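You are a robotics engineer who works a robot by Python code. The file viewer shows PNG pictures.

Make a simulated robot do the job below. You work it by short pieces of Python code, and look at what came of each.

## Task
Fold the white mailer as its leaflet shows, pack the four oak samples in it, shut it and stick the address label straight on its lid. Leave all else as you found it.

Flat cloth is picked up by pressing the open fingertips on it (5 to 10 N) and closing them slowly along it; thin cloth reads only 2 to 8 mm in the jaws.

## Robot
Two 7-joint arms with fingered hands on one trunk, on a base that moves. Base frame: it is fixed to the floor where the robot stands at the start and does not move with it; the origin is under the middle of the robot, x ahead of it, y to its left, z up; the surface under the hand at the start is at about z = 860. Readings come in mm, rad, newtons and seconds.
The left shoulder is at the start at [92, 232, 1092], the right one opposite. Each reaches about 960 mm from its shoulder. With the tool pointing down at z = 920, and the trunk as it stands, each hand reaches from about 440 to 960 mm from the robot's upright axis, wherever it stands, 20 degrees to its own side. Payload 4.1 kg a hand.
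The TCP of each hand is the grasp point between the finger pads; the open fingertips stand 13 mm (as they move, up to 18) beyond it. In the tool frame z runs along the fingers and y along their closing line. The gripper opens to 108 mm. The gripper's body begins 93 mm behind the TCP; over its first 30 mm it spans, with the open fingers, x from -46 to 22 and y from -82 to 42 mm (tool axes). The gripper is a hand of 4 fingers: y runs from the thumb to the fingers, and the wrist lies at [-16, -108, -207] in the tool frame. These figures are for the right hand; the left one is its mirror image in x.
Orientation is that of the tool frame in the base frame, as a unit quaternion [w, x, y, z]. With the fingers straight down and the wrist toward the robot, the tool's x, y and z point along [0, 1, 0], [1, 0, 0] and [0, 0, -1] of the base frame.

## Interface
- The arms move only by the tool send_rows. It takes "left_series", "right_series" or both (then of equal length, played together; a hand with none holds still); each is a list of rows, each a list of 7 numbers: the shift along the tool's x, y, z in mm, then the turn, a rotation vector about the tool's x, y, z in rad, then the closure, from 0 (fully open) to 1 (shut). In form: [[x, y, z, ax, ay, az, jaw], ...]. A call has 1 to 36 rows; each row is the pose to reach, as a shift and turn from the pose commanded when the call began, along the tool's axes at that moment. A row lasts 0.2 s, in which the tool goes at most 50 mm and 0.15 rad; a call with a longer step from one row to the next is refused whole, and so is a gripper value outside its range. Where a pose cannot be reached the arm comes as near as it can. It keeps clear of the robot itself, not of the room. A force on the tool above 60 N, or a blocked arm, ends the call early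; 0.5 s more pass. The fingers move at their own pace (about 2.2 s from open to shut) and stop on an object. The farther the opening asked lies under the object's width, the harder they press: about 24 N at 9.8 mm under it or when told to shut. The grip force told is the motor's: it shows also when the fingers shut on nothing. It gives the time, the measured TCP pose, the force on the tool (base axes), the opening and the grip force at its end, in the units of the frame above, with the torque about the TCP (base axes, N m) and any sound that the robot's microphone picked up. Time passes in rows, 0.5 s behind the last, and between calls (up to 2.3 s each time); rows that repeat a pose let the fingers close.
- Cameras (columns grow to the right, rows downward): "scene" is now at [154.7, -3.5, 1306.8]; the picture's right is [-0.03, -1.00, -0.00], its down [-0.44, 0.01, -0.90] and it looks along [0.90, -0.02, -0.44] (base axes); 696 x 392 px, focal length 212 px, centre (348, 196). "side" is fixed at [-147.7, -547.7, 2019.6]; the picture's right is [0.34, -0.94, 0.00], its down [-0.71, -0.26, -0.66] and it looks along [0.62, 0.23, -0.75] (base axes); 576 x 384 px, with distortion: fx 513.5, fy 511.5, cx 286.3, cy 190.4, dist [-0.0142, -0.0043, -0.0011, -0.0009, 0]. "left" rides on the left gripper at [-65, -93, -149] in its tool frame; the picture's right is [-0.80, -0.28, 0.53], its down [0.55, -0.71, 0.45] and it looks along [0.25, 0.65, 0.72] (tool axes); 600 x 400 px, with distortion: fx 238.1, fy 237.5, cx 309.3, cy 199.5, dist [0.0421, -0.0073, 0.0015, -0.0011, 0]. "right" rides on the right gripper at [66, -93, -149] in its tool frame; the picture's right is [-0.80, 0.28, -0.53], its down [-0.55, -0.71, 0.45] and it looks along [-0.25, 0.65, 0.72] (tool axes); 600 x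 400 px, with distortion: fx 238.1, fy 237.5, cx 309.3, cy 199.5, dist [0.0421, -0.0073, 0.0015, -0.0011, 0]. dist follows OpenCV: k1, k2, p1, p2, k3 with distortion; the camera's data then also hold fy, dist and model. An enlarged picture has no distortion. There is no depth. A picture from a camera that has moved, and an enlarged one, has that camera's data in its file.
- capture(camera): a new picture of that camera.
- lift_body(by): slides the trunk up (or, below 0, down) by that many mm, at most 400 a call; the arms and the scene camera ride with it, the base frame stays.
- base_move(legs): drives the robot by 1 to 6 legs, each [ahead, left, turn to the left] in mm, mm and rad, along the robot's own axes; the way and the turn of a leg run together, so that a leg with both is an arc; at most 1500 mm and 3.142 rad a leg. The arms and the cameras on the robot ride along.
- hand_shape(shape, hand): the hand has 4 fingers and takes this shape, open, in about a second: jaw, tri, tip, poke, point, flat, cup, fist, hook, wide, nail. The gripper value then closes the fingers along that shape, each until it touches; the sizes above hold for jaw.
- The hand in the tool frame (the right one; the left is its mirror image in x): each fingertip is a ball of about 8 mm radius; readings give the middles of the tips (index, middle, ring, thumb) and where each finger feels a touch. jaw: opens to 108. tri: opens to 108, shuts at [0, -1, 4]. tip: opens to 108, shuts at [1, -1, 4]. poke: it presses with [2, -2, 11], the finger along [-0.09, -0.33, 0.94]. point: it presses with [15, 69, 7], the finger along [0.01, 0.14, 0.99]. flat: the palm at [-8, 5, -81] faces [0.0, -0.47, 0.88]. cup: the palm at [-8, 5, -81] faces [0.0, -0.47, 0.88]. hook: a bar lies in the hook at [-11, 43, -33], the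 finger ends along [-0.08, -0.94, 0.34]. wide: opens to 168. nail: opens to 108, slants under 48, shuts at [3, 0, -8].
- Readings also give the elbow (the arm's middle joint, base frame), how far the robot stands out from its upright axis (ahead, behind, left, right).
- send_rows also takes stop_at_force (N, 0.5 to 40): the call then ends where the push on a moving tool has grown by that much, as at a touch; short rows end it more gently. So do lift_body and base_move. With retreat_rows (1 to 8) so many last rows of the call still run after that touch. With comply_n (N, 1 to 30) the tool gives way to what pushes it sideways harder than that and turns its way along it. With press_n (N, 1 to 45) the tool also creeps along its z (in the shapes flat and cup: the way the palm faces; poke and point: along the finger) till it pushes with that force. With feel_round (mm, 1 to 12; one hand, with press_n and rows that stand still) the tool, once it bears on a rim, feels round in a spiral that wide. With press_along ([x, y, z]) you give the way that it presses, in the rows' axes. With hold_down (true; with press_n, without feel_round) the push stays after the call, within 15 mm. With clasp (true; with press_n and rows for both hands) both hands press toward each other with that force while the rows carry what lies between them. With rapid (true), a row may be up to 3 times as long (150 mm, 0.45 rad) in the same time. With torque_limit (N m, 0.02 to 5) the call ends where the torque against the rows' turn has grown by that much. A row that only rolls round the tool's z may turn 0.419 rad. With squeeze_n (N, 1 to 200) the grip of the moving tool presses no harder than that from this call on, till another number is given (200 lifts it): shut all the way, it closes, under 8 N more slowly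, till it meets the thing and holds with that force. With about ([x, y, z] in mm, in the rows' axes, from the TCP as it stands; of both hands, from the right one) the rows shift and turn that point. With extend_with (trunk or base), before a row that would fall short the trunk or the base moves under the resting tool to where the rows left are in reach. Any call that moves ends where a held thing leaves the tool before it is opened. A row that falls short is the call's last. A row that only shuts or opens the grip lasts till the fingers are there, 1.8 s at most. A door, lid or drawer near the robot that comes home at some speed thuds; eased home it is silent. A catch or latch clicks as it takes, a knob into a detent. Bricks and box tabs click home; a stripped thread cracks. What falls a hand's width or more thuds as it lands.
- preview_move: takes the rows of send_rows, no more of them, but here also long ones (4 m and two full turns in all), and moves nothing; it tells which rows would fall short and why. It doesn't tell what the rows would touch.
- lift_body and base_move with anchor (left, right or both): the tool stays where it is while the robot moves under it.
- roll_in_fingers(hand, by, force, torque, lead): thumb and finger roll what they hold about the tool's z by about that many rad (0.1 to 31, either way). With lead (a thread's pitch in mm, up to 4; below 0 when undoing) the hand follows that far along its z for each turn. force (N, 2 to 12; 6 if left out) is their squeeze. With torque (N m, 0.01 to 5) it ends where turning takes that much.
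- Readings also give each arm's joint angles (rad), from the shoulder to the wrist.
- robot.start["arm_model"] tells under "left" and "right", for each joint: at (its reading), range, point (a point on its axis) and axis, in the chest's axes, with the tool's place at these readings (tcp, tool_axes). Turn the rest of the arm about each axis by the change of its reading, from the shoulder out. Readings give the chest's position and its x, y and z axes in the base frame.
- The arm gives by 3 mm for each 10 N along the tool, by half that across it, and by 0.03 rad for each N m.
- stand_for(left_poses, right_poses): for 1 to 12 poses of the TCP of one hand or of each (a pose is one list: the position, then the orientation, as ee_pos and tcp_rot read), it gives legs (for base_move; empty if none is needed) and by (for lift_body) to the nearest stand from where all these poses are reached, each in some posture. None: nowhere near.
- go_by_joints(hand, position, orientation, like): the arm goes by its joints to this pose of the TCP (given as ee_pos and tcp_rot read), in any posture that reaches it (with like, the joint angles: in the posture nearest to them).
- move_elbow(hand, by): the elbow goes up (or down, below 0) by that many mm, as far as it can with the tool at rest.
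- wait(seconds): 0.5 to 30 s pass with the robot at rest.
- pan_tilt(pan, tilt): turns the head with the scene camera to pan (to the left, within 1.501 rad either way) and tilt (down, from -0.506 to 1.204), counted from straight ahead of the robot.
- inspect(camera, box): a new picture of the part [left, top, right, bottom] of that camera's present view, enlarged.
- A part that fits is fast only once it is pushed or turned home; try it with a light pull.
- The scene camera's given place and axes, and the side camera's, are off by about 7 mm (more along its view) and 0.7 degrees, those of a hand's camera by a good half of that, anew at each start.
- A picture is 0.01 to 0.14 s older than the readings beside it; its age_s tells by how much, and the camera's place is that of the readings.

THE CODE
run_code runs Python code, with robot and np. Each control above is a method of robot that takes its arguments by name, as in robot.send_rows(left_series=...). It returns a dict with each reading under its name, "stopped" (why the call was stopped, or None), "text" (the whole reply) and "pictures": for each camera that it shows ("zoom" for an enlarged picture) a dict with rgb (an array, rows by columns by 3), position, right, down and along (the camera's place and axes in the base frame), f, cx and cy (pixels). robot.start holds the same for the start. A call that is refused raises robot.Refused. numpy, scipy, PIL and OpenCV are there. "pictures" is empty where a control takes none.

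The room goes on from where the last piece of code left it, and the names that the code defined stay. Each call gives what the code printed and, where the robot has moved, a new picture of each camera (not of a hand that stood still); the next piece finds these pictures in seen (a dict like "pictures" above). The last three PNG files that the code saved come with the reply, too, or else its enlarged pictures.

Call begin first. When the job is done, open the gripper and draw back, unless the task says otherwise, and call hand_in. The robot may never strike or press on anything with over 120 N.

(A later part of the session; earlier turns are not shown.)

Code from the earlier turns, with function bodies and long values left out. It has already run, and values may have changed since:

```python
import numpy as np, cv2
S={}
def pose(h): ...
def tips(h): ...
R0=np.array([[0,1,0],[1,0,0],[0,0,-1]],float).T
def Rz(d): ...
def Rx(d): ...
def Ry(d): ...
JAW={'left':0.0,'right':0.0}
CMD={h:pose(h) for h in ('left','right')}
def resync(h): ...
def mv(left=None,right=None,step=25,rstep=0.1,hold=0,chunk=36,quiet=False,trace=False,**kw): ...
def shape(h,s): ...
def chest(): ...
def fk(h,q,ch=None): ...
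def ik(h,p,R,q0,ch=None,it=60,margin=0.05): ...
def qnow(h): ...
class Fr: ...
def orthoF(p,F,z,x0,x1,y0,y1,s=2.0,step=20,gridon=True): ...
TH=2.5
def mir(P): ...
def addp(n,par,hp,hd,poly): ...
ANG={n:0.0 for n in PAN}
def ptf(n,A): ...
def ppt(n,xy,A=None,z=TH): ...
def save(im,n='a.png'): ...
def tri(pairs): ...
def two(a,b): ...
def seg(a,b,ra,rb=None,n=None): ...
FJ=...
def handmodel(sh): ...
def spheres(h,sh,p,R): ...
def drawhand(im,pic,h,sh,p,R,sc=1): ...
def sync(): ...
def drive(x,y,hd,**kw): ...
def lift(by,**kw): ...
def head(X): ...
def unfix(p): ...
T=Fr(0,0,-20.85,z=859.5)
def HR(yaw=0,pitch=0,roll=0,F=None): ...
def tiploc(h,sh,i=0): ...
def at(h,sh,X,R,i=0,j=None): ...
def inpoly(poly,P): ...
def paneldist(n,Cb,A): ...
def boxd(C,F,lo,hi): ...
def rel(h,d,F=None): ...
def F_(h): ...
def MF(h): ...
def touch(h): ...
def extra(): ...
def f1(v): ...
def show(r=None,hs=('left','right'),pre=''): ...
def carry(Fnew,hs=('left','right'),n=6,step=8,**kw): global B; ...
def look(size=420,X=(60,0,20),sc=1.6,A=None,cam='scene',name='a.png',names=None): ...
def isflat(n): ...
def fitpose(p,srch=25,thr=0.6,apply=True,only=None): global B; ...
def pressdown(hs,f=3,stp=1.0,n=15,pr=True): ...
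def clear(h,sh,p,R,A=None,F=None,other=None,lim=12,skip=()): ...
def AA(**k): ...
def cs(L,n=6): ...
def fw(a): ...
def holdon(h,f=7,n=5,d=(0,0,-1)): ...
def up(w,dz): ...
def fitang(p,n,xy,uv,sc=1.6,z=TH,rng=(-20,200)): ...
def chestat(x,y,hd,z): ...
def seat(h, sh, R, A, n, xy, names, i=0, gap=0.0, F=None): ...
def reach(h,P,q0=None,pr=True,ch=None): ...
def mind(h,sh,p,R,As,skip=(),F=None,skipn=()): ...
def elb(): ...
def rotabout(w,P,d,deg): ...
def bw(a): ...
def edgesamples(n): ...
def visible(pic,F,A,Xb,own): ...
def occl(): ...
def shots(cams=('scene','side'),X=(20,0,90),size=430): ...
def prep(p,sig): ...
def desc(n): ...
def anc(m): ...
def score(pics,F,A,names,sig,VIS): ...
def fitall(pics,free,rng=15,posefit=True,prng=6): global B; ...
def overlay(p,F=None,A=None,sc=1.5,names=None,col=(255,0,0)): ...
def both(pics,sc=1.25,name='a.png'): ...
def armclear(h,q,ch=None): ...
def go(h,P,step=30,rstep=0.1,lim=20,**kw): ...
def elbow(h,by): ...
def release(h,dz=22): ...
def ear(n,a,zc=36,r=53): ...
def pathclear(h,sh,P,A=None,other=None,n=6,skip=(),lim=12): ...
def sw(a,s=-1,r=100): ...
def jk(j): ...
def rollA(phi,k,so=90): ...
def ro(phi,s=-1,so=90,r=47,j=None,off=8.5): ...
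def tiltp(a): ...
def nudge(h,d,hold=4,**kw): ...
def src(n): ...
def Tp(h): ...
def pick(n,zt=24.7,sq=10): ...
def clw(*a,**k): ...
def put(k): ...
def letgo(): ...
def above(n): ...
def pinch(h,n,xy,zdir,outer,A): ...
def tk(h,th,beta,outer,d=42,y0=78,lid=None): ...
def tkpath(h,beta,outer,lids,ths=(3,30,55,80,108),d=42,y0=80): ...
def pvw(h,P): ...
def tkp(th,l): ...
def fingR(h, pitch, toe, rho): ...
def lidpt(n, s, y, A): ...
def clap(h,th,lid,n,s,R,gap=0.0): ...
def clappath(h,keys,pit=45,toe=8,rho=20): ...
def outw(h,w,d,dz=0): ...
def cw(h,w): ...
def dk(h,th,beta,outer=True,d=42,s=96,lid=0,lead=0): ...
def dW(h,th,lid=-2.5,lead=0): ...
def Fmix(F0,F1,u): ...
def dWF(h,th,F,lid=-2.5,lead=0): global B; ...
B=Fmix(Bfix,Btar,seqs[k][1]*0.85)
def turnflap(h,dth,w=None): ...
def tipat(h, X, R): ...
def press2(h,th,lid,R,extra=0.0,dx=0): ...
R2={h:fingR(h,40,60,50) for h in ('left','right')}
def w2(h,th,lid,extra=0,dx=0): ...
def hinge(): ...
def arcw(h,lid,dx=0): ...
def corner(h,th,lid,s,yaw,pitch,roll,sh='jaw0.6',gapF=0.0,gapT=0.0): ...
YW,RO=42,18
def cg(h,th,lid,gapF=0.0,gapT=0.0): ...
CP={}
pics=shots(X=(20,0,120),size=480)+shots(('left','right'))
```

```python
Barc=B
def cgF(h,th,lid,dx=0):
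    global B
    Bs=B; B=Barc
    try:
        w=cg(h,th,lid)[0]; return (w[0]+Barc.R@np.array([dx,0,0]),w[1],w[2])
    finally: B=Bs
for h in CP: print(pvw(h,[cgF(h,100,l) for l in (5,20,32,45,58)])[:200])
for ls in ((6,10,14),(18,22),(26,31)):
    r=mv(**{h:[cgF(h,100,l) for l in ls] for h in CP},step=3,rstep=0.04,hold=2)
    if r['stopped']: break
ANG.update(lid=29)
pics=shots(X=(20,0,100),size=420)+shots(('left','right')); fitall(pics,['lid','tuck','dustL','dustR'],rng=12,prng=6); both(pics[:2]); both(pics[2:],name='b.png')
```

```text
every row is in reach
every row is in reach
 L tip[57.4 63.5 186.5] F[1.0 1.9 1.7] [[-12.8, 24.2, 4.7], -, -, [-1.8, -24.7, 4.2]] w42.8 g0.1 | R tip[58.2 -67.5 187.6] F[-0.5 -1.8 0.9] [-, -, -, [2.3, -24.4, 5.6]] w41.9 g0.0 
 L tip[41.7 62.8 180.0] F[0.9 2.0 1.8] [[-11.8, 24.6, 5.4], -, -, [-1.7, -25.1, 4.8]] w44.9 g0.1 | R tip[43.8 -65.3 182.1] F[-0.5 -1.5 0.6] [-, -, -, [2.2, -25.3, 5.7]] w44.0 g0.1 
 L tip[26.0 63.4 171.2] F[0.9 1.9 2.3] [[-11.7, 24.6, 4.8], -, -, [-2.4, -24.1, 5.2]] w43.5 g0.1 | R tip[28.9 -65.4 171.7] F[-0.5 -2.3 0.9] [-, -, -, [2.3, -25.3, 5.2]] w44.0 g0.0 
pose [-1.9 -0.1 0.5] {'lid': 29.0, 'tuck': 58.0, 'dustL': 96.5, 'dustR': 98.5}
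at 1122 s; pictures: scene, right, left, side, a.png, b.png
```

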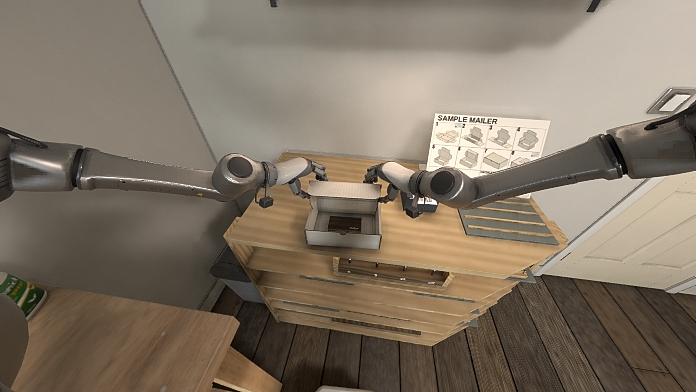

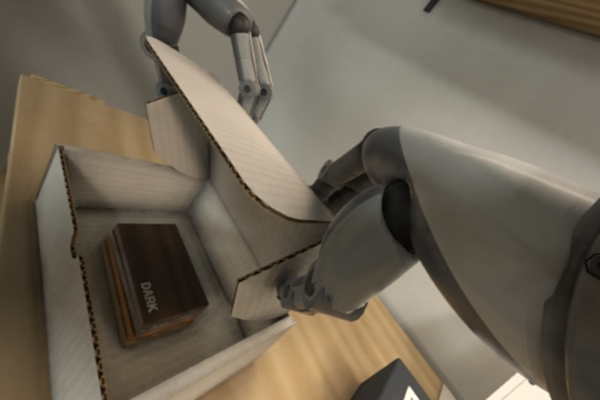

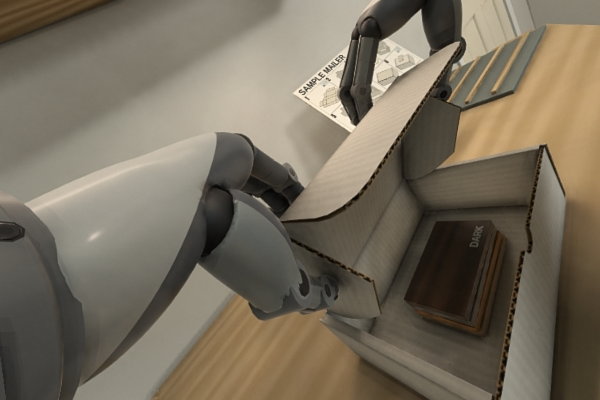

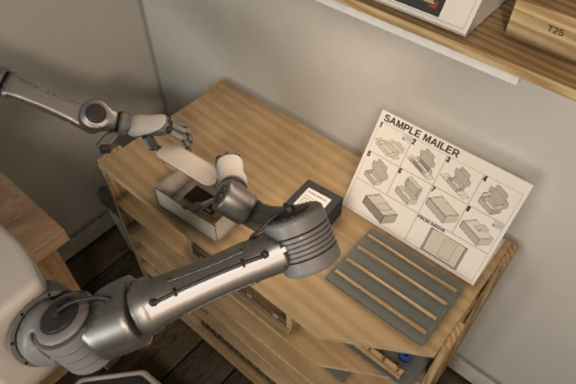

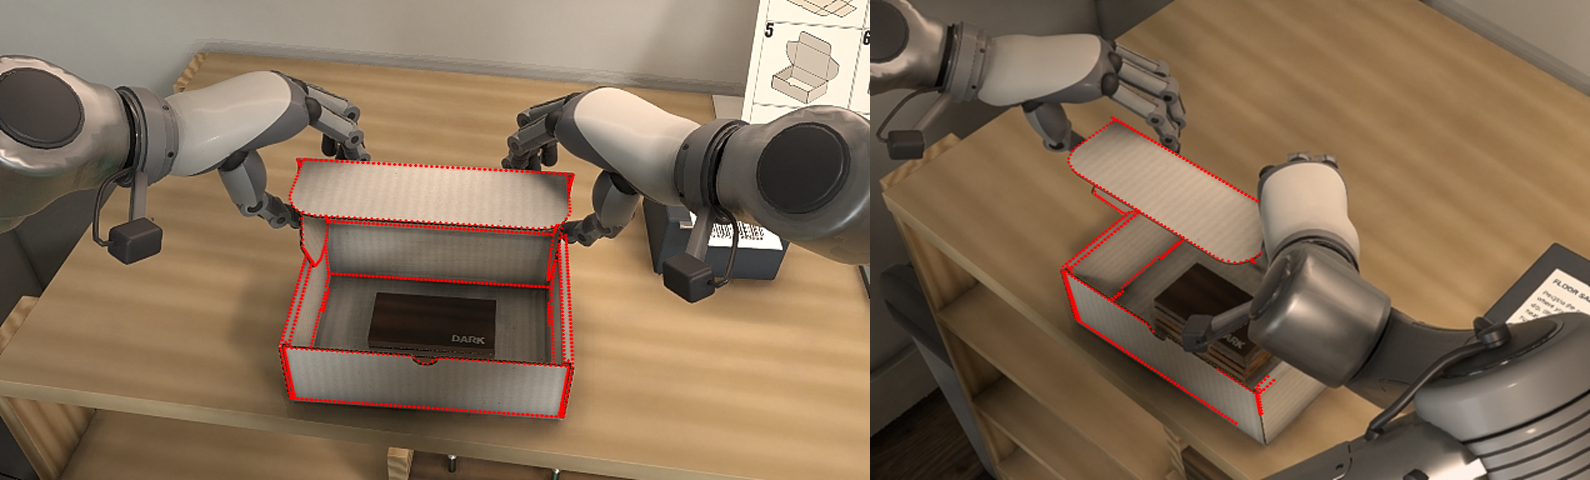

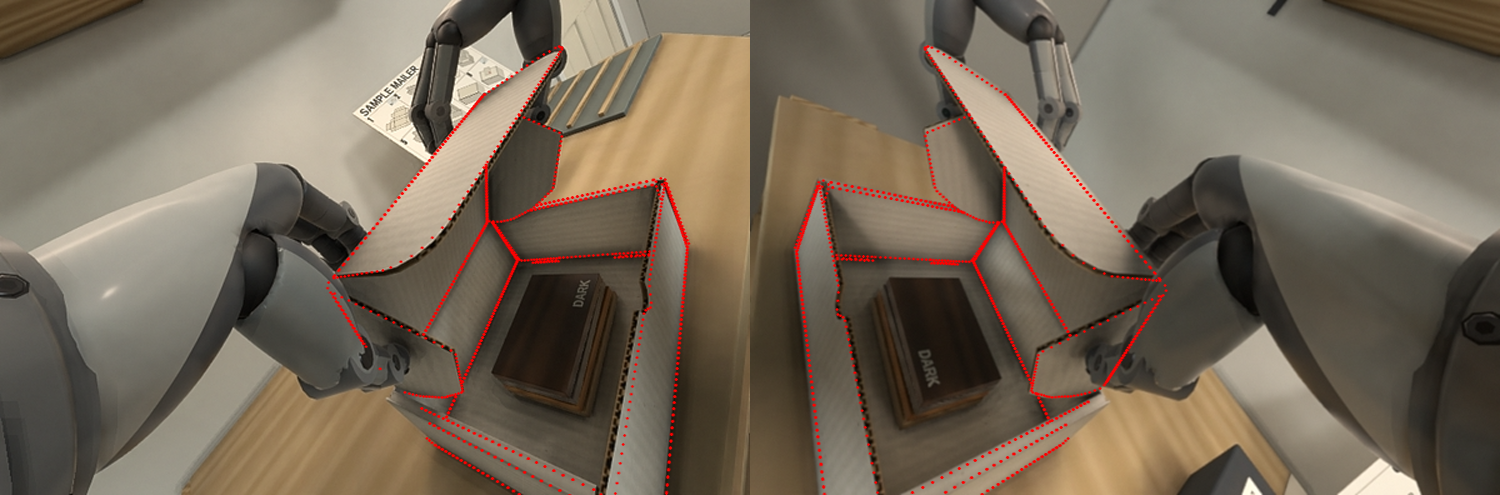

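```python
for ls in ((35,39,43),(47,51),(55,60)):
    r=mv(**{h:[cgF(h,98,l) for l in ls] for h in CP},step=3,rstep=0.04,hold=2)
    m=min(armclear(h,qnow(h)) for h in CP)
    if r['stopped'] or m[0]<30: print('halt',m); break
print(m,qnow('left'),qnow('right'))
ANG.update(lid=58)
pics=shots(X=(20,0,80),size=380)+shots(('left','right')); fitall(pics,['lid','tuck','dustL','dustR'],rng=8,prng=5); both(pics[:2]); both(pics[2:],name='b.png')
print(np.round(T.inv(B.o),1),B.yaw-T.yaw)
```

```text
L tip[12.6 64.0 155.9] F[0.6 1.3 2.8] [[-12.0, 25.2, 5.2], -, -, [-2.1, -24.4, 5.5]] w43.5 g0.0 | R tip[14.1 -65.1 157.9] F[-0.5 -1.8 0.4] [-, -, -, [2.6, -24.6, 4.7]] w45.5 g0.1 
 L tip[1.3 63.5 144.4] F[-0.0 1.6 2.8] [[-12.8, 24.0, 5.2], -, -, [-2.6, -25.1, 4.7]] w43.9 g0.1 | R tip[5.7 -66.4 146.3] F[-0.5 -1.5 0.6] [-, -, -, [1.7, -24.1, 4.5]] w43.6 g0.1 
 L tip[-2.6 62.8 129.1] F[-0.7 1.8 3.0] [[-13.4, 23.9, 5.4], -, -, [-2.6, -25.2, 4.9]] w42.8 g0.1 | R tip[-1.5 -66.8 132.6] F[-0.9 -1.5 0.5] [-, -, -, [1.4, -25.0, 4.6]] w44.0 g0.0 
(90.3316700513127, 'spray') [ 1.016  1.222 -1.602  1.974 -1.119 -0.518  2.178] [ 1.497  0.932 -2.175  1.998 -0.873 -0.939  2.244]
pose [-0.5 0.3 0.1] {'lid': 59.0, 'tuck': 58.0, 'dustL': 93.0, 'dustR': 98.0}
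[612.1 233.7   0. ] 4.350131865875053
at 1128 s; pictures: scene, right, left, side, a.png, b.png
```

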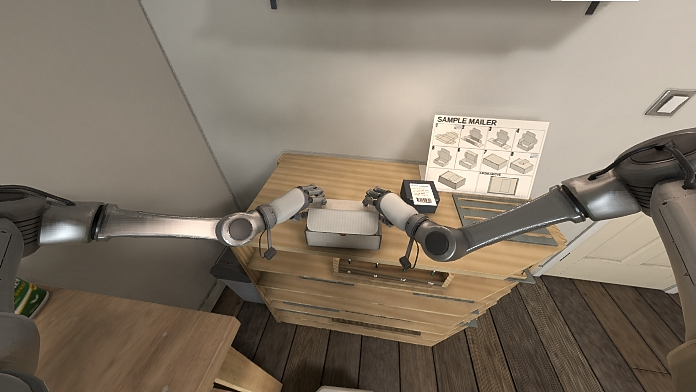

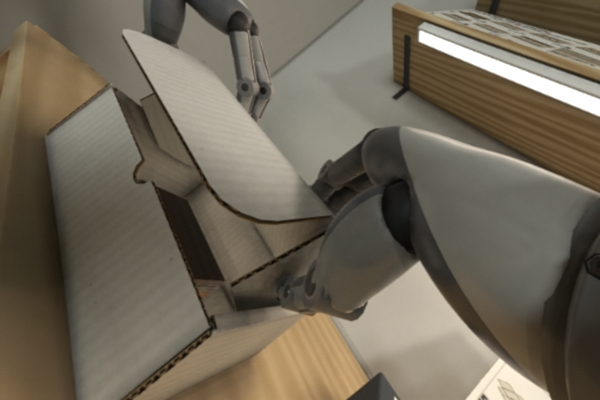

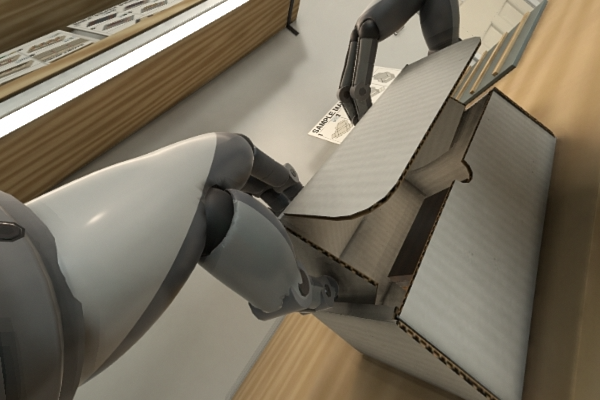

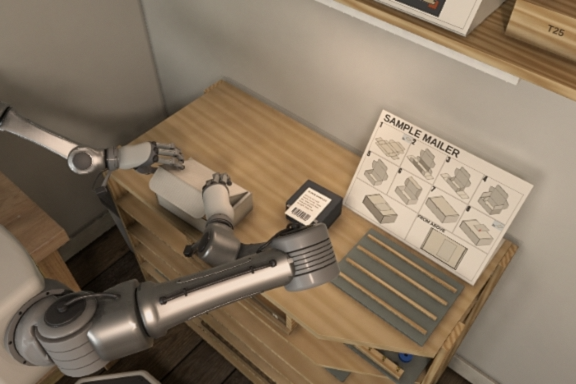

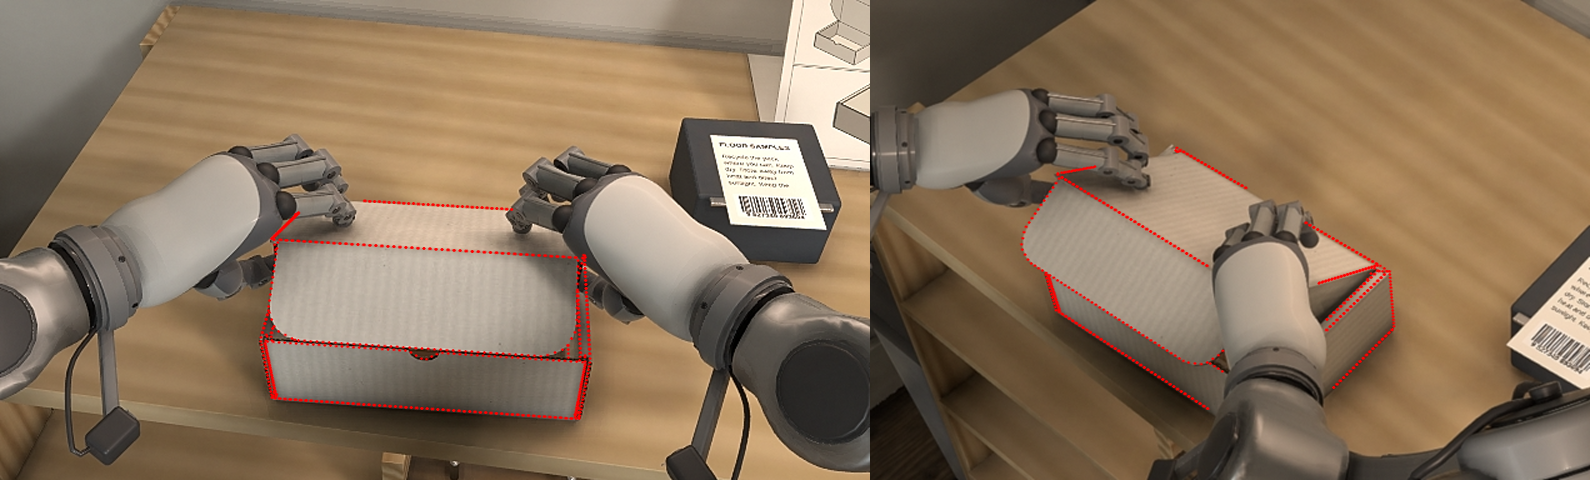

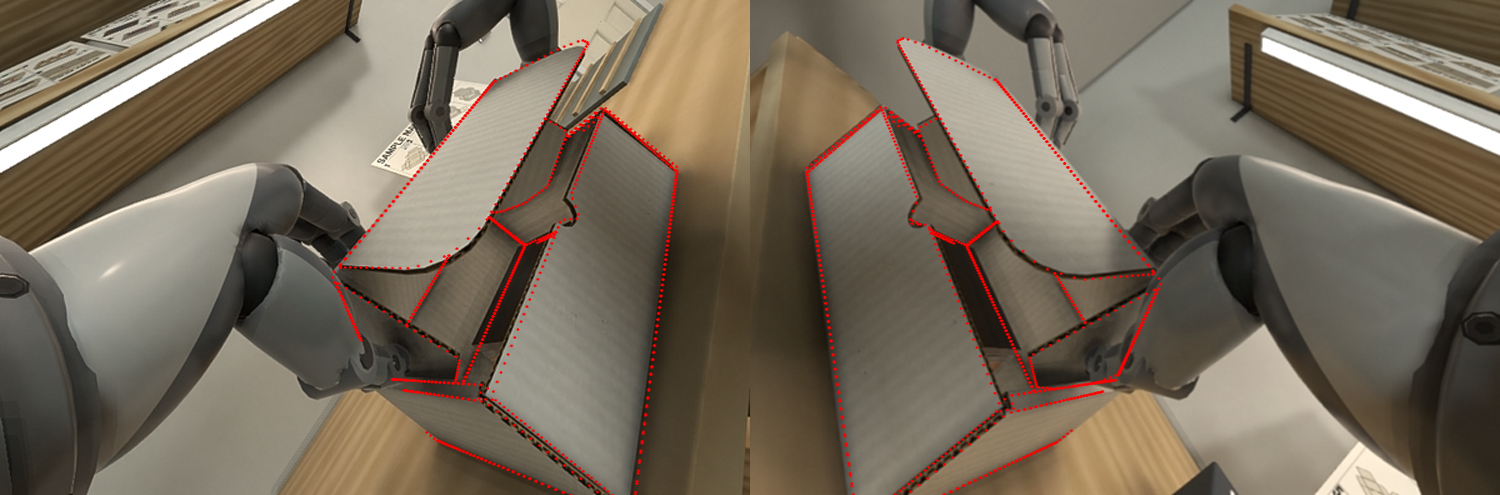

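```python
mv(**{h:[outw(h,CMD[h],8)[:2]+(0.6,)] for h in CP},step=2,hold=2)
w=CMD['right']; nl=B.R@ptf('lid',ANG)[0][:,2]
mv(right=[(w[0]-nl*15+B.R@[0,-6,0],w[1],0.6),(w[0]-nl*60+B.R@[0,-40,20],w[1],0.6)],step=10)
def tipsj(j):
    ks=[('jaw',0)]+[('jaw%.1f'%(i/10),i/10) for i in range(1,10)]+[('jaw1',1.0)]
    T_=np.array([[tiploc('right',k,i) for i in range(4)] for k,_ in ks]); js=[x for _,x in ks]
    return np.array([[np.interp(j,js,T_[:,i,c]) for c in range(3)] for i in range(4)])
def straddle(lid,th,d,s,y0,gapT=0.0,gapF=0.0):
    A=AA(lid=lid,tuck=th,dustL=90,dustR=90)
    Tm=ppt('tuck',(290+d,y0,-(8.3+gapT)),A)[0]; Fg=ppt('lid',(145+s,y0,-(8.5+gapF)),A)[0]
    v=Fg-Tm; L=np.linalg.norm(v)
    js=np.linspace(0,1,101); sp=[tipsj(j)[:2,1].mean()-tipsj(j)[3,1] for j in js]; j=float(js[np.argmin(np.abs(np.array(sp)-L))]); t=tipsj(j)
    vt=t[:2].mean(0)-t[3]; pit=np.degrees(np.arctan2(v[2],v[0])+np.arctan2(vt[2],vt[1]))
    R=HR(0,pit); p=B((Tm+Fg)/2)-R@((t[:2].mean(0)+t[3])/2*[0,1,1])
    return (p,R,j),A,pit
Y3=-25
SEQ=[(59,58,34,100,12,10),(59,58,34,100,0,0),(59,80,34,100,0,0),(59,97,34,100,0,0),(59,110,34,100,0,0),(64,108,32,100,0,0),(69,104,30,100,0,0)]
oth=('left','jaw0.6')+CMD['left']
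for l,th,d,s,gT,gF in SEQ:
    w,A,pit=straddle(l,th,d,s,Y3,gT,gF)
    print(l,th,'pit',round(pit),'j',w[2],'tucktip',np.round(ppt('tuck',(357,0,0),A)[0],1),cs([c_ for c_ in clear('right',jk(w[2]),w[0],w[1],A=A,other=oth,lim=25)],8))
P=[straddle(l,th,d,s,Y3,gT,gF)[0] for l,th,d,s,gT,gF in SEQ]
print(pvw('right',[up(P[0],60)]+P)); reach('right',[up(P[0],60)]+P[::3])
pics=shots(X=(20,0,80),size=380)+shots(('left',)); fitall(pics,['lid','tuck'],rng=5,prng=3); both(pics[:2])
```

```text
L tip[-1.2 70.7 129.5] F[0.4 -0.9 1.4] [[-11.8, 25.3, 6.4], -, -, -] w43.0 g0.0 | R tip[-0.0 -74.5 131.5] F[-0.3 0.1 0.0] - w42.9 g0.0 
 L tip[-2.4 71.8 129.1] F[1.0 -1.3 1.9] [[-11.9, 24.8, 6.1], -, -, -] w42.9 g0.1 | R tip[29.1 -114.5 201.9] F[-0.4 0.5 0.3] - w42.9 g0.0 
59 58 pit -6 j 0.31 tucktip [-109.     0.   118.7] tip1/lid:10.6 tip0/lid:11.0 tip3/tuck:12.2 tip2/lid:14.3 f0/lid:19.7
59 58 pit -6 j 0.41000000000000003 tucktip [-109.     0.   118.7] tip3/tuck:0.2 tip1/lid:0.6 tip0/lid:1.0 tip2/lid:4.3 f0/lid:9.9 th/tuck:18.3 f2/lid:19.7 f1/lid:20.4
59 80 pit 4 j 0.46 tucktip [-93.8   0.   98.2] tip3/tuck:-1.6 tip1/lid:-0.7 tip0/lid:-0.5 tip2/lid:2.6 f0/lid:7.2 th/tuck:14.4 f2/lid:17.2 f1/lid:18.5
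59 97 pit 11 j 0.52 tucktip [-77.4   0.   87.1] tip3/tuck:0.6 tip1/lid:1.2 tip0/lid:1.3 tip2/lid:4.3 f0/lid:7.9 th/tuck:13.9 f2/lid:18.1 f1/lid:19.7
59 110 pit 16 j 0.5700000000000001 tucktip [-63.1   0.   82.1] tip3/tuck:-1.5 tip1/lid:-0.7 tip0/lid:-0.6 tip2/lid:2.2 f0/lid:5.6 th/tuck:10.2 f2/lid:15.5 th/lid:15.5
64 108 pit 19 j 0.5700000000000001 tucktip [-65.8   0.   70.4] tip3/tuck:-1.5 tip0/lid:-0.6 tip1/lid:-0.6 tip2/lid:2.3 f0/lid:6.0 th/tuck:10.0 th/lid:14.3 tip3/lid:15.3
69 104 pit 21 j 0.56 tucktip [-69.8   0.   58.6] tip3/tuck:-1.9 tip1/lid:-0.8 tip0/lid:-0.7 tip2/lid:2.3 f0/lid:6.4 th/tuck:10.0 th/lid:13.4 tip3/lid:14.3
every row is in reach
   ik 0.0 0.0 [ 2.24  0.58 -2.17  2.12  1.24 -0.79  2.09] elbow T [407. -68. 648.] wrist T [487. 183. 427.]
   ik 0.1 0.0 [ 2.12  0.53 -2.21  2.11  1.06 -0.8   2.22] elbow T [435. -58. 606.] wrist T [486. 183. 367.]
   ik 0.2 0.0 [ 2.03  0.47 -2.26  2.19  0.63 -1.11  2.57] elbow T [453. -45. 569.] wrist T [431. 178. 312.]
   ik 0.3 0.0 [ 1.97  0.38 -2.32  2.21  0.47 -1.35  2.72] elbow T [464. -22. 535.] wrist T [396. 176. 266.]
pose [-0.7 0.3 0.6] {'lid': 58.5, 'tuck': 59.0}
at 1132 s; pictures: scene, right, left, side, a.png
```

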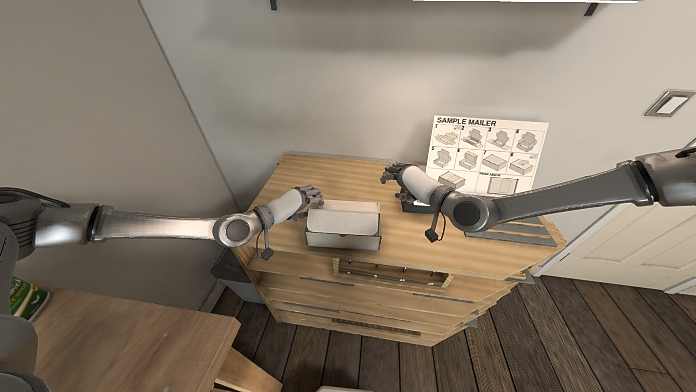

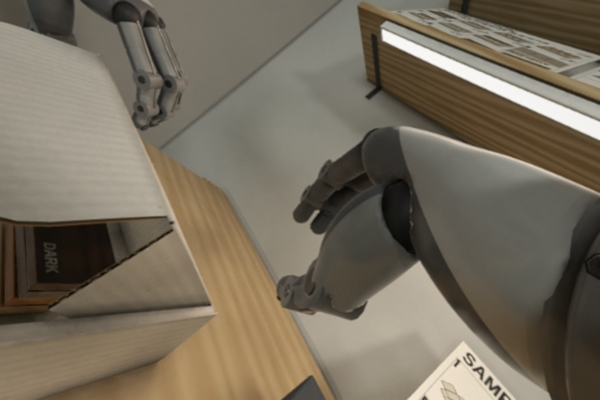

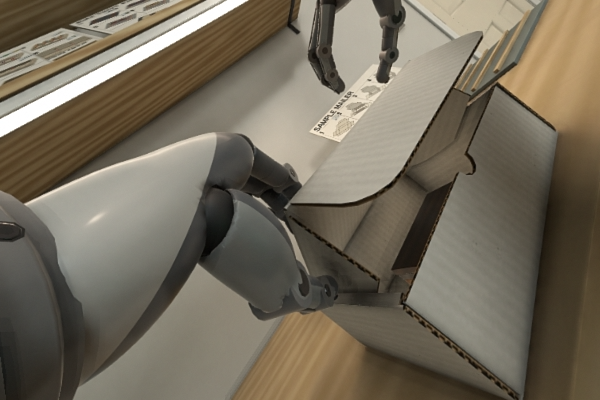

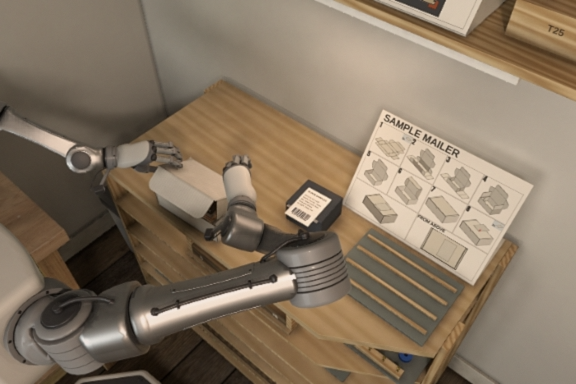

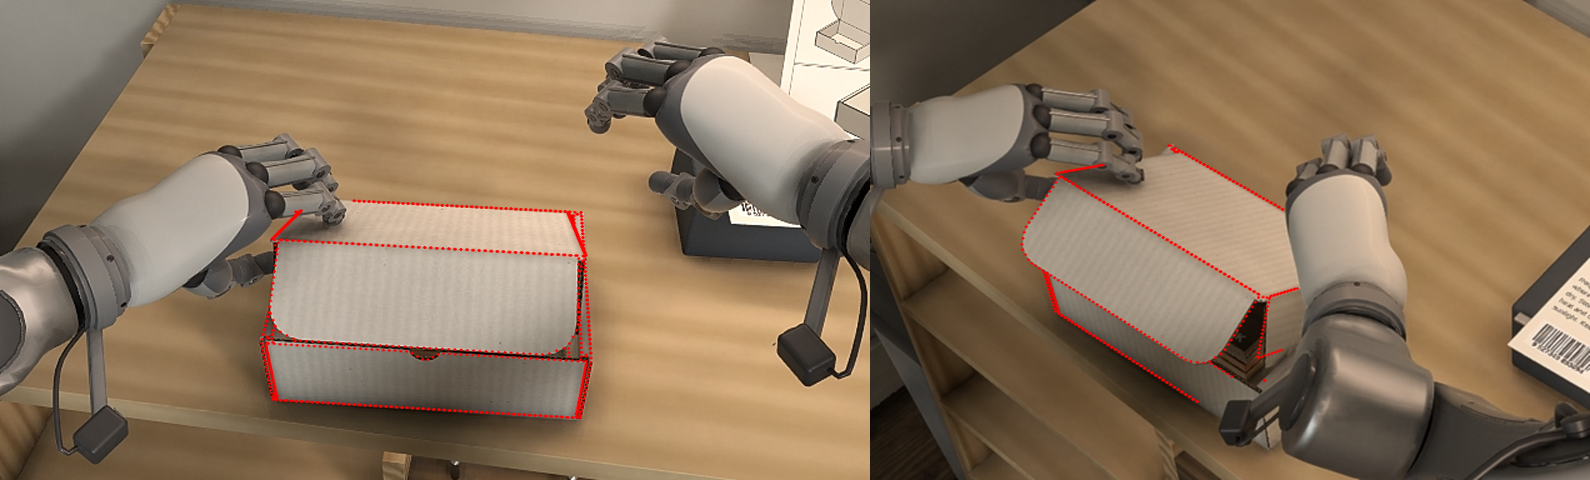

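```python
w0=straddle(58.5,59,34,100,Y3,12,10)[0]
go('right',[(w0[0]+B.R@[0,-70,80],HR(15,0),w0[2]),up(w0,45)])
print(qnow('right'),np.round(T.inv(S['right_elbow'])))
elbow('right',-150)
resync('right')
w1=straddle(58.5,59,34,100,Y3,6,1)[0]
mv(right=[w0],step=8,hold=1,stop_at_force=3)
mv(right=[w1],step=2,hold=3)
print(np.round(B.inv(tips('right')),1), np.round(B.R.T@(pose('right')[0]-CMD['right'][0]),1))
P=[straddle(l,th,d,s,Y3,gT,gF)[0] for l,th,d,s,gT,gF in SEQ[1:]]
print(pvw('right',P)); o=reach('right',P[::2])
```

```text
L tip[-0.8 71.4 128.9] F[1.5 0.9 1.1] [[-11.7, 24.1, 6.4], -, -, -] w43.4 g0.0 | R tip[2.0 -18.2 187.0] F[0.5 0.7 -0.2] - w73.0 g0.1 
[ 2.19   0.607 -2.128  2.14   1.199 -0.843  2.093] [415. -82. 632.]
right elbow T [ 475. -157.  477.] [ 1.684  0.702 -1.546  2.136  1.101 -1.398  1.861] 
 L tip[-0.2 74.1 127.0] F[0.6 -0.6 0.7] [[-12.6, 24.3, 5.6], -, -, -] w44.0 g0.1 | R tip[1.4 -17.3 139.7] F[0.1 1.0 0.6] - w73.0 g0.1 
 L tip[0.1 73.5 127.3] F[0.0 -0.5 0.5] [[-12.8, 24.2, 6.0], -, -, -] w43.8 g0.0 | R tip[-2.8 -15.9 132.7] F[-0.2 0.1 0.3] - w65.3 g0.1 
[[ -2.8 -15.9 132.7]
 [ -1.8 -33.7 132.2]
 [ -3.1 -52.8 135.6]
 [-84.3 -27.8 146.2]] [ 1.5  0.8 -1.8]
every row is in reach
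   ik 0.0 0.0 [ 1.58  0.66 -1.61  2.11  0.95 -1.38  1.9 ] elbow T [ 484. -152.  435.] wrist T [484. 182. 356.]
   ik 0.0 0.0 [ 1.54  0.62 -1.75  2.19  0.56 -1.51  2.09] elbow T [ 486. -145.  411.] wrist T [431. 177. 312.]
   ik 0.0 0.0 [ 1.51  0.58 -1.83  2.2   0.37 -1.61  2.17] elbow T [ 488. -136.  392.] wrist T [406. 175. 280.]
at 1142 s; pictures: scene, right, side
```

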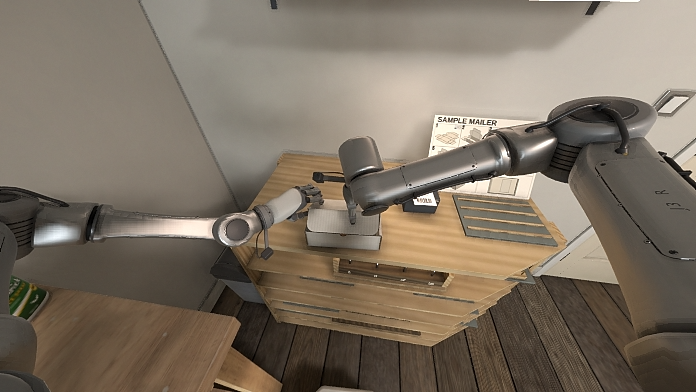

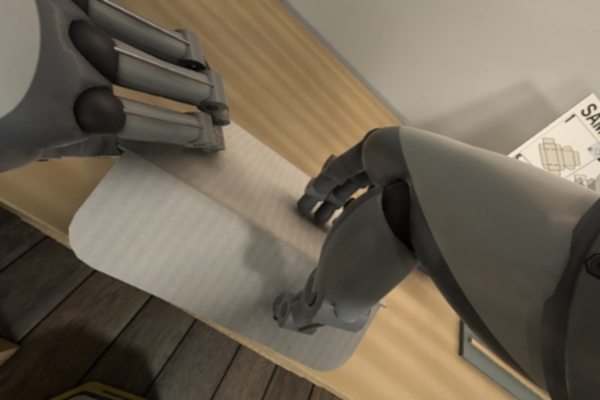

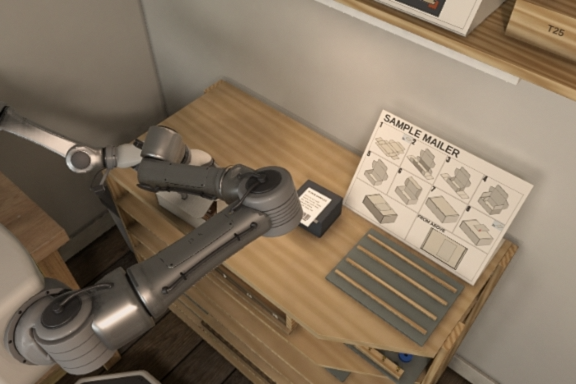

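```python
w=CMD['left']; nl=B.R@ptf('lid',ANG)[0][:,2]
mv(left=[(w[0]-nl*15+B.R@[0,6,0],w[1],0.6),(w[0]-nl*60+B.R@[0,70,20],w[1],0.6)],step=10)
pics=shots(X=(20,0,80),size=380)+shots(('left','right')); fitall(pics,['lid','tuck'],rng=5,prng=3); both(pics[:2]); both(pics[2:],name='b.png')
oth=('right',jk(JAW['right']))+CMD['right']
for pit,toe,rho in ((55,95,90),(60,100,80),(50,95,70),(60,90,100)):
    R=fingR('left',pit,toe,rho); w=at('left','point',B(86,-20,48),R,j=0)
    o=reach('left',[up(w,90),w],pr=False)
    print(pit,toe,rho,cs(clear('left','point',w[0],w[1],other=oth,lim=25),7),'|',pvw('left',[up(w,90),w])[:150],np.round(o[-1][2],2),armclear('left',o[-1][2]))
```

```text
L tip[30.5 141.1 199.2] F[-0.7 0.1 1.2] - w43.8 g0.0 | R tip[-2.8 -15.9 132.7] F[0.2 0.5 0.2] [-, [-6.4, 39.8, 12.7], -, -] w65.3 g0.0 
pose [0.6 -0.7 -0.4] {'lid': 57.5, 'tuck': 58.5}
55 95 90 tip0/back:1.8 f0/back:2.9 f0/lid:5.3 tip3/back:7.9 th/back:10.7 tip0/lid:11.2 tip3/lid:11.6 | left hand would fall short: row 1, 2 (row 1: joint 7 at its end (1 is at the shoulder); short by 161.0 mm and 0.855 rad; another posture of the arm re [ 1.67  0.62 -2.52  1.47 -1.58 -0.73  2.95] (93.70515924633526, 'table')
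60 100 80 tip0/back:1.8 f0/back:3.5 f0/lid:7.1 tip0/lid:11.1 tip3/back:15.5 tip3/lid:17.0 th/back:24.9 | left hand would fall short: row 1, 2 (row 1: joint 7 at its end (1 is at the shoulder); short by 174.0 mm and 1.082 rad; the last pose is in reach wit [ 1.7   0.59 -2.52  1.39 -1.82 -0.72  2.95] (103.07267396050429, 'table')
50 95 70 tip0/back:1.8 f0/back:3.3 f0/lid:7.3 tip0/lid:11.7 tip3/back:16.6 tip3/lid:20.2 | left hand would fall short: row 1, 2 (row 1: joint 7 at its end (1 is at the shoulder); short by 183.0 mm and 1.065 rad; the last pose is in reach wit [ 1.62  0.56 -2.52  1.25 -1.92 -0.95  2.95] (74.05389884269755, 'table')
60 90 100 th/back:-9.8 th/lid:-8.1 tip3/back:-3.2 th/dustL:-0.2 f0/back:1.8 tip0/back:1.8 f0/lid:2.3 | left hand would fall short: row 1, 2 (row 1: joint 7 at its end (1 is at the shoulder); short by 148.0 mm and 0.733 rad; another posture of the arm re [ 0.95  0.63 -1.06  0.88 -0.8   0.99  1.64] (122.86823096509465, 'table')
at 1145 s; pictures: scene, left, side, a.png, b.png
```

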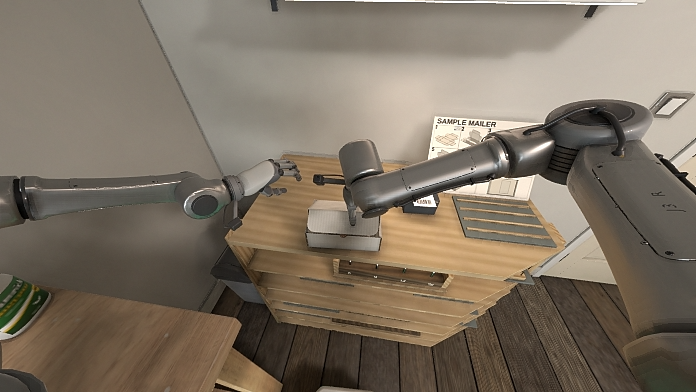

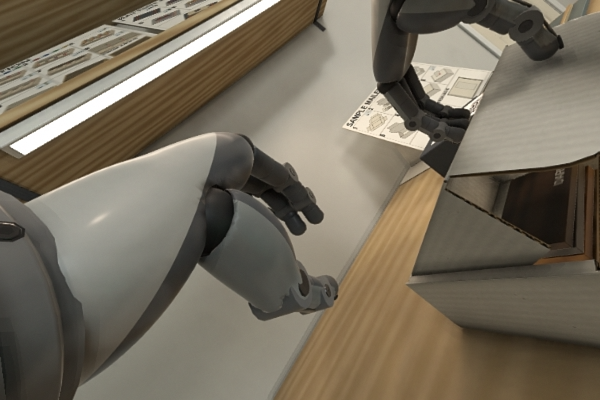

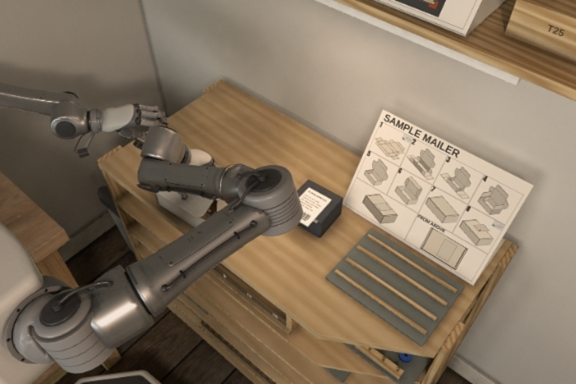

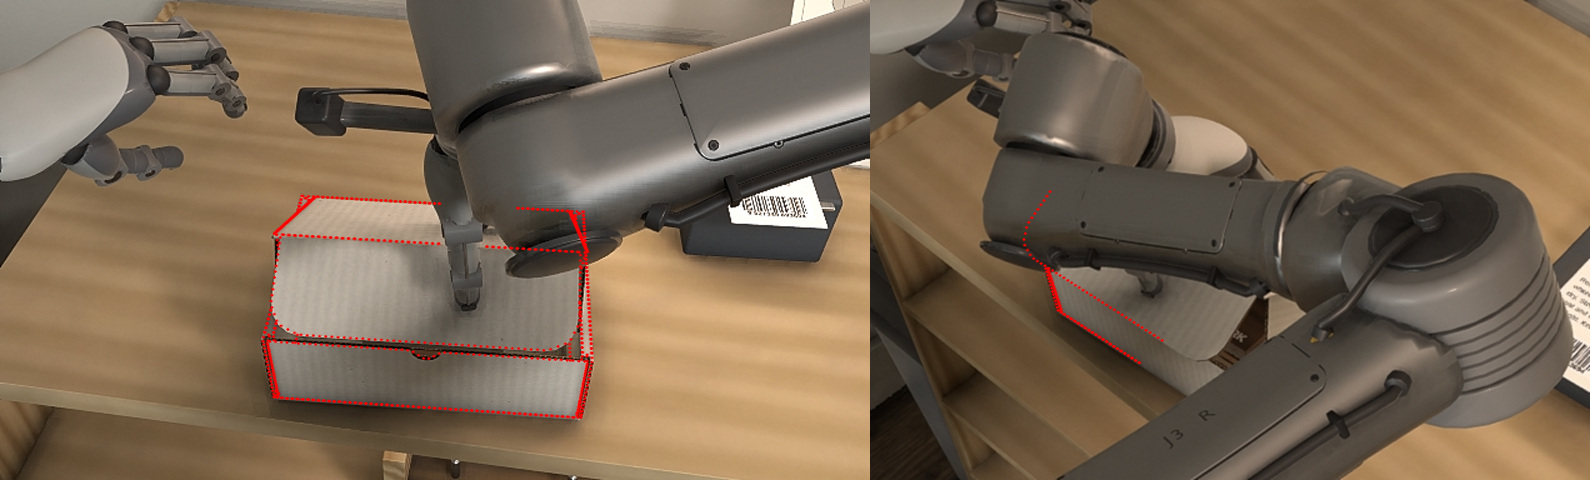

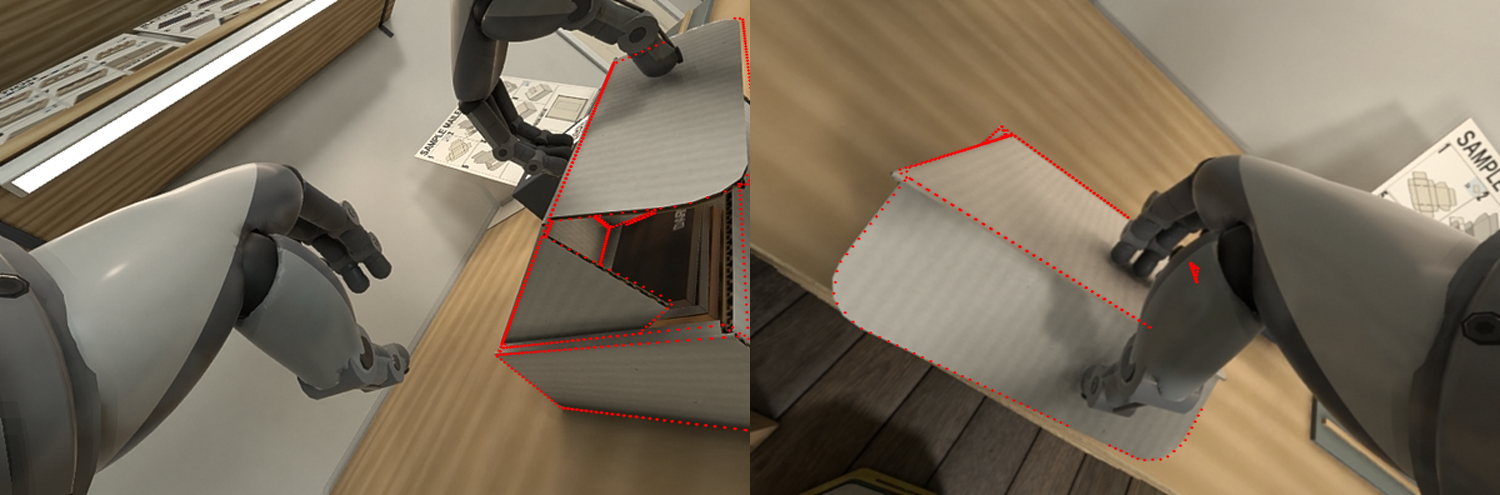

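```python
shape('left','point')
RS=fingR('left',60,98,82)
wpre=at('left','point',B(115,150,170),RS,j=0); wb=at('left','point',B(86,-20,48),RS,j=0)
q,e,er,pts=ik('left',wpre[0],wpre[1],np.array([1.1,0.9,-1.2,1.1,-0.6,1.0,1.4]),None); print(qnow('left'),np.round(q,2),e)
for t in np.linspace(0,1,7):
    qq=qnow('left')*(1-t)+q*t; p,R,pts,_=fk('left',qq)
    print('  ',np.round(B.inv(p)),armclear('left',qq),cs(clear('left','point',p,R,lim=50,other=oth),3))
reach('left',[wpre,at('left','point',B(105,-20,70),RS,j=0),wb],q0=q)
```

```text
[ 1.038  1.419 -1.393  1.89  -1.592 -0.248  2.793] [ 1.31  0.55 -2.52  0.08  0.62  1.85  0.97] 30.383563528214964
   [ 17. 170. 189.] (95.34618987774522, 'spray') 
   [ 46. 244.  40.] (98.25798205413358, 'spray') tip0/table:45.0
   [ 26. 296. -51.] (117.99498277791054, 'table') th/table:-12.0 f0/table:-9.0 f1/table:-9.0
   [ 16. 318. -75.] (95.21295298132497, 'table') th/table:-14.1 palm/table:-14.0 f0/table:-9.0
   [ 42. 309. -43.] (109.78223425733367, 'table') th/table:-9.5 f0/table:-9.0 f1/table:-9.0
   [ 90. 270.  34.] (165.26804771649168, 'table') tip0/table:38.4 f0/table:48.1
   [120. 197. 150.] (240.31824811482363, 'shelf') 
   ik 30.4 0.02 [ 1.31  0.55 -2.52  0.08  0.62  1.85  0.97] elbow T [423. 521. 306.] wrist T [752. 612. 304.]
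   ik 16.8 0.01 [ 1.25  0.29 -2.52  0.08  0.65  1.57  1.01] elbow T [427. 435. 253.] wrist T [765. 452. 205.]
   ik 1.7 0.0 [ 1.3   0.34 -2.52  0.32  0.65  1.46  0.9 ] elbow T [434. 450. 277.] wrist T [760. 453. 178.]
at 1146 s; pictures: scene, left, side
```

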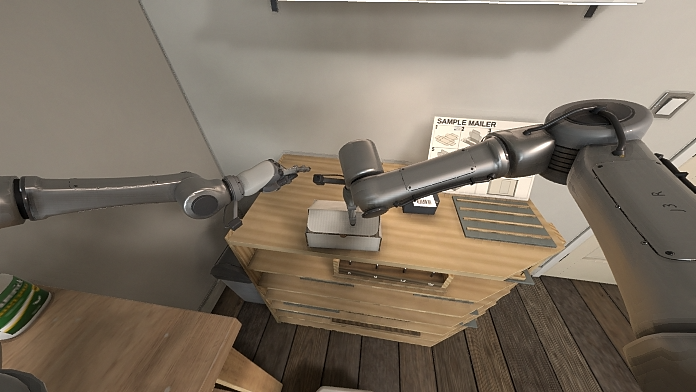

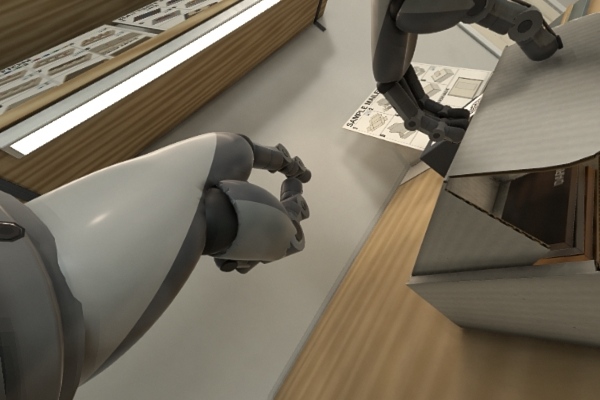

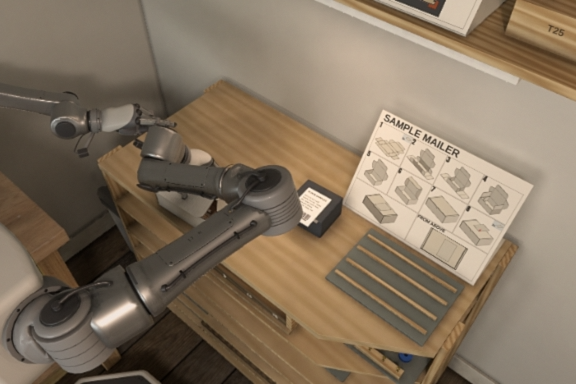

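```python
c,C=chest()
for da in (0,45):
  ch2=(c+T.R@np.array([da,0,0.]),C)
  for pit,toe,rho in ((60,98,82),(60,85,70),(55,80,60),(65,75,50),(50,85,60),(70,70,45)):
    R=fingR('left',pit,toe,rho); w=at('left','point',B(86,-15,50),R,j=0)
    q,e,er,pts=ik('left',w[0],w[1],np.array([1.0,0.7,-1.1,1.0,-0.7,1.0,1.5]),ch2)
    print(da,pit,toe,rho,round(e,1),np.round(q,2),'wrist',np.round(T.inv(pts[5])),cs(clear('left','point',w[0],w[1],other=oth,lim=25),6) if da==0 else '')
```

```text
0 60 98 82 1.3 [ 1.29  0.35 -2.52  0.29  0.65  1.47  0.91] wrist [761. 458. 180.] tip0/back:1.8 f0/back:3.3 f0/lid:6.0 tip0/lid:9.6 tip3/back:13.3 tip3/lid:14.4
0 60 85 70 0.2 [ 1.1   0.47 -1.18  0.47 -0.68  1.32  1.1 ] wrist [738. 460. 186.] tip0/back:1.8 f0/back:2.0 f0/lid:3.2 tip0/lid:8.6 tip3/back:9.6 tip3/lid:10.6
0 55 80 60 0.0 [ 1.08  0.44 -1.14  0.41 -0.66  1.36  0.93] wrist [738. 466. 174.] f0/back:1.3 tip0/back:1.8 f0/lid:1.9 tip0/lid:8.5 tip3/back:10.2 tip3/lid:11.6
0 65 75 50 0.1 [ 1.17  0.47 -1.22  0.48 -0.78  1.32  1.01] wrist [748. 435. 219.] f0/back:1.3 tip0/back:1.8 f0/lid:1.9 tip0/lid:7.6 tip3/back:11.8 tip3/lid:12.2
0 50 85 60 5.7 [ 1.3   0.38 -2.52  0.42  0.78  1.46  0.56] wrist [751. 471. 157.] tip0/back:1.8 f0/back:2.0 f0/lid:3.6 tip0/lid:9.3 tip3/back:13.6 tip3/lid:15.9
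0 70 70 45 0.0 [ 1.2   0.5  -1.27  0.55 -0.83  1.28  1.09] wrist [747. 419. 238.] f0/back:1.1 f0/lid:1.6 tip0/back:1.8 tip0/lid:7.3 tip3/back:12.1 tip3/lid:12.4
45 60 98 82 0.0 [ 1.05  0.55 -1.19  0.66 -0.69  1.32  1.21] wrist [762. 459. 179.] 
45 60 85 70 0.1 [ 1.    0.63 -1.14  0.85 -0.74  1.16  1.23] wrist [738. 460. 186.] 
45 55 80 60 0.0 [ 0.97  0.61 -1.1   0.82 -0.72  1.19  1.06] wrist [738. 466. 174.] 
45 65 75 50 0.0 [ 1.08  0.63 -1.19  0.86 -0.84  1.18  1.15] wrist [748. 435. 219.] 
45 50 85 60 0.2 [ 0.99  0.52 -1.09  0.62 -0.66  1.35  0.9 ] wrist [757. 472. 155.] 
45 70 70 45 0.0 [ 1.13  0.65 -1.24  0.9  -0.9   1.16  1.24] wrist [747. 419. 238.]
at 1146 s; pictures: none, as the robot has not moved
```

```python
mv(right=[up(w0,8)],step=4,hold=1)
t=T(45,150,0); drive(t[0],t[1],T.yaw+4,anchor='right'); show()
head(B(0,0,80))
RS=fingR('left',62,85,68)
wa=(B(30,190,260),CP['left'][0][1],0.0)
WB=[wa,at('left','point',B(110,70,170),RS,j=0),at('left','point',B(108,-15,85),RS,j=0),at('left','point',B(98,-15,50),RS,j=0)]
print(pvw('left',WB)); o=reach('left',WB)
oth=('right',jk(JAW['right']))+CMD['right']
pathclear('left','point',WB,other=oth,lim=30)
pics=shots(X=(20,0,80),size=380)+shots(('right',)); fitall(pics,['lid','tuck'],rng=8,prng=3); both(pics[:2])
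```

```text
L tip[39.4 115.5 225.8] F[-0.3 -0.3 -0.2] - | R tip[2.2 -16.2 148.7] F[-0.0 0.1 -0.6] - w72.4 g0.0 
base [96.7, 123.4, -0.299] None 
 L tip[86.4 110.3 225.3] F[-0.7 0.2 0.0] - | R tip[1.4 -15.6 149.1] F[0.3 0.2 0.6] - w72.4 g0.0 
left hand would fall short: row 1 (row 1: joint 7 at its end (1 is at the shoulder); short by 73.0 mm and 0.628 rad; another posture of the arm reaches the last pose; with extend_with the robot looks for a place from which the rows are in reach)
   ik 0.1 0.0 [ 1.15  1.44 -1.17  1.74 -0.97  0.72  2.79] elbow T [273. 743. 434.] wrist T [555. 566. 433.]
   ik 0.0 0.0 [ 1.13  0.78 -1.07  0.83 -0.77  1.4   1.3 ] elbow T [432. 600. 311.] wrist T [761. 540. 315.]
   ik 0.0 0.0 [ 1.08  0.61 -1.11  0.77 -0.8   1.25  1.26] elbow T [447. 547. 264.] wrist T [765. 456. 230.]
   ik 0.0 0.0 [ 1.03  0.59 -1.11  0.77 -0.81  1.22  1.22] elbow T [439. 546. 245.] wrist T [756. 455. 195.]
  leg 
  leg 
  leg tip0/back:26.3 tip0/lid:26.4
  leg tip0/back:13.8 f0/back:14.0 f0/lid:15.2 tip0/lid:17.7 tip3/back:22.5 tip3/lid:23.2
pose [1.0 0.3 0.3] {'lid': 53.5, 'tuck': 58.5}
at 1151 s; pictures: scene, right, left, side, a.png
```

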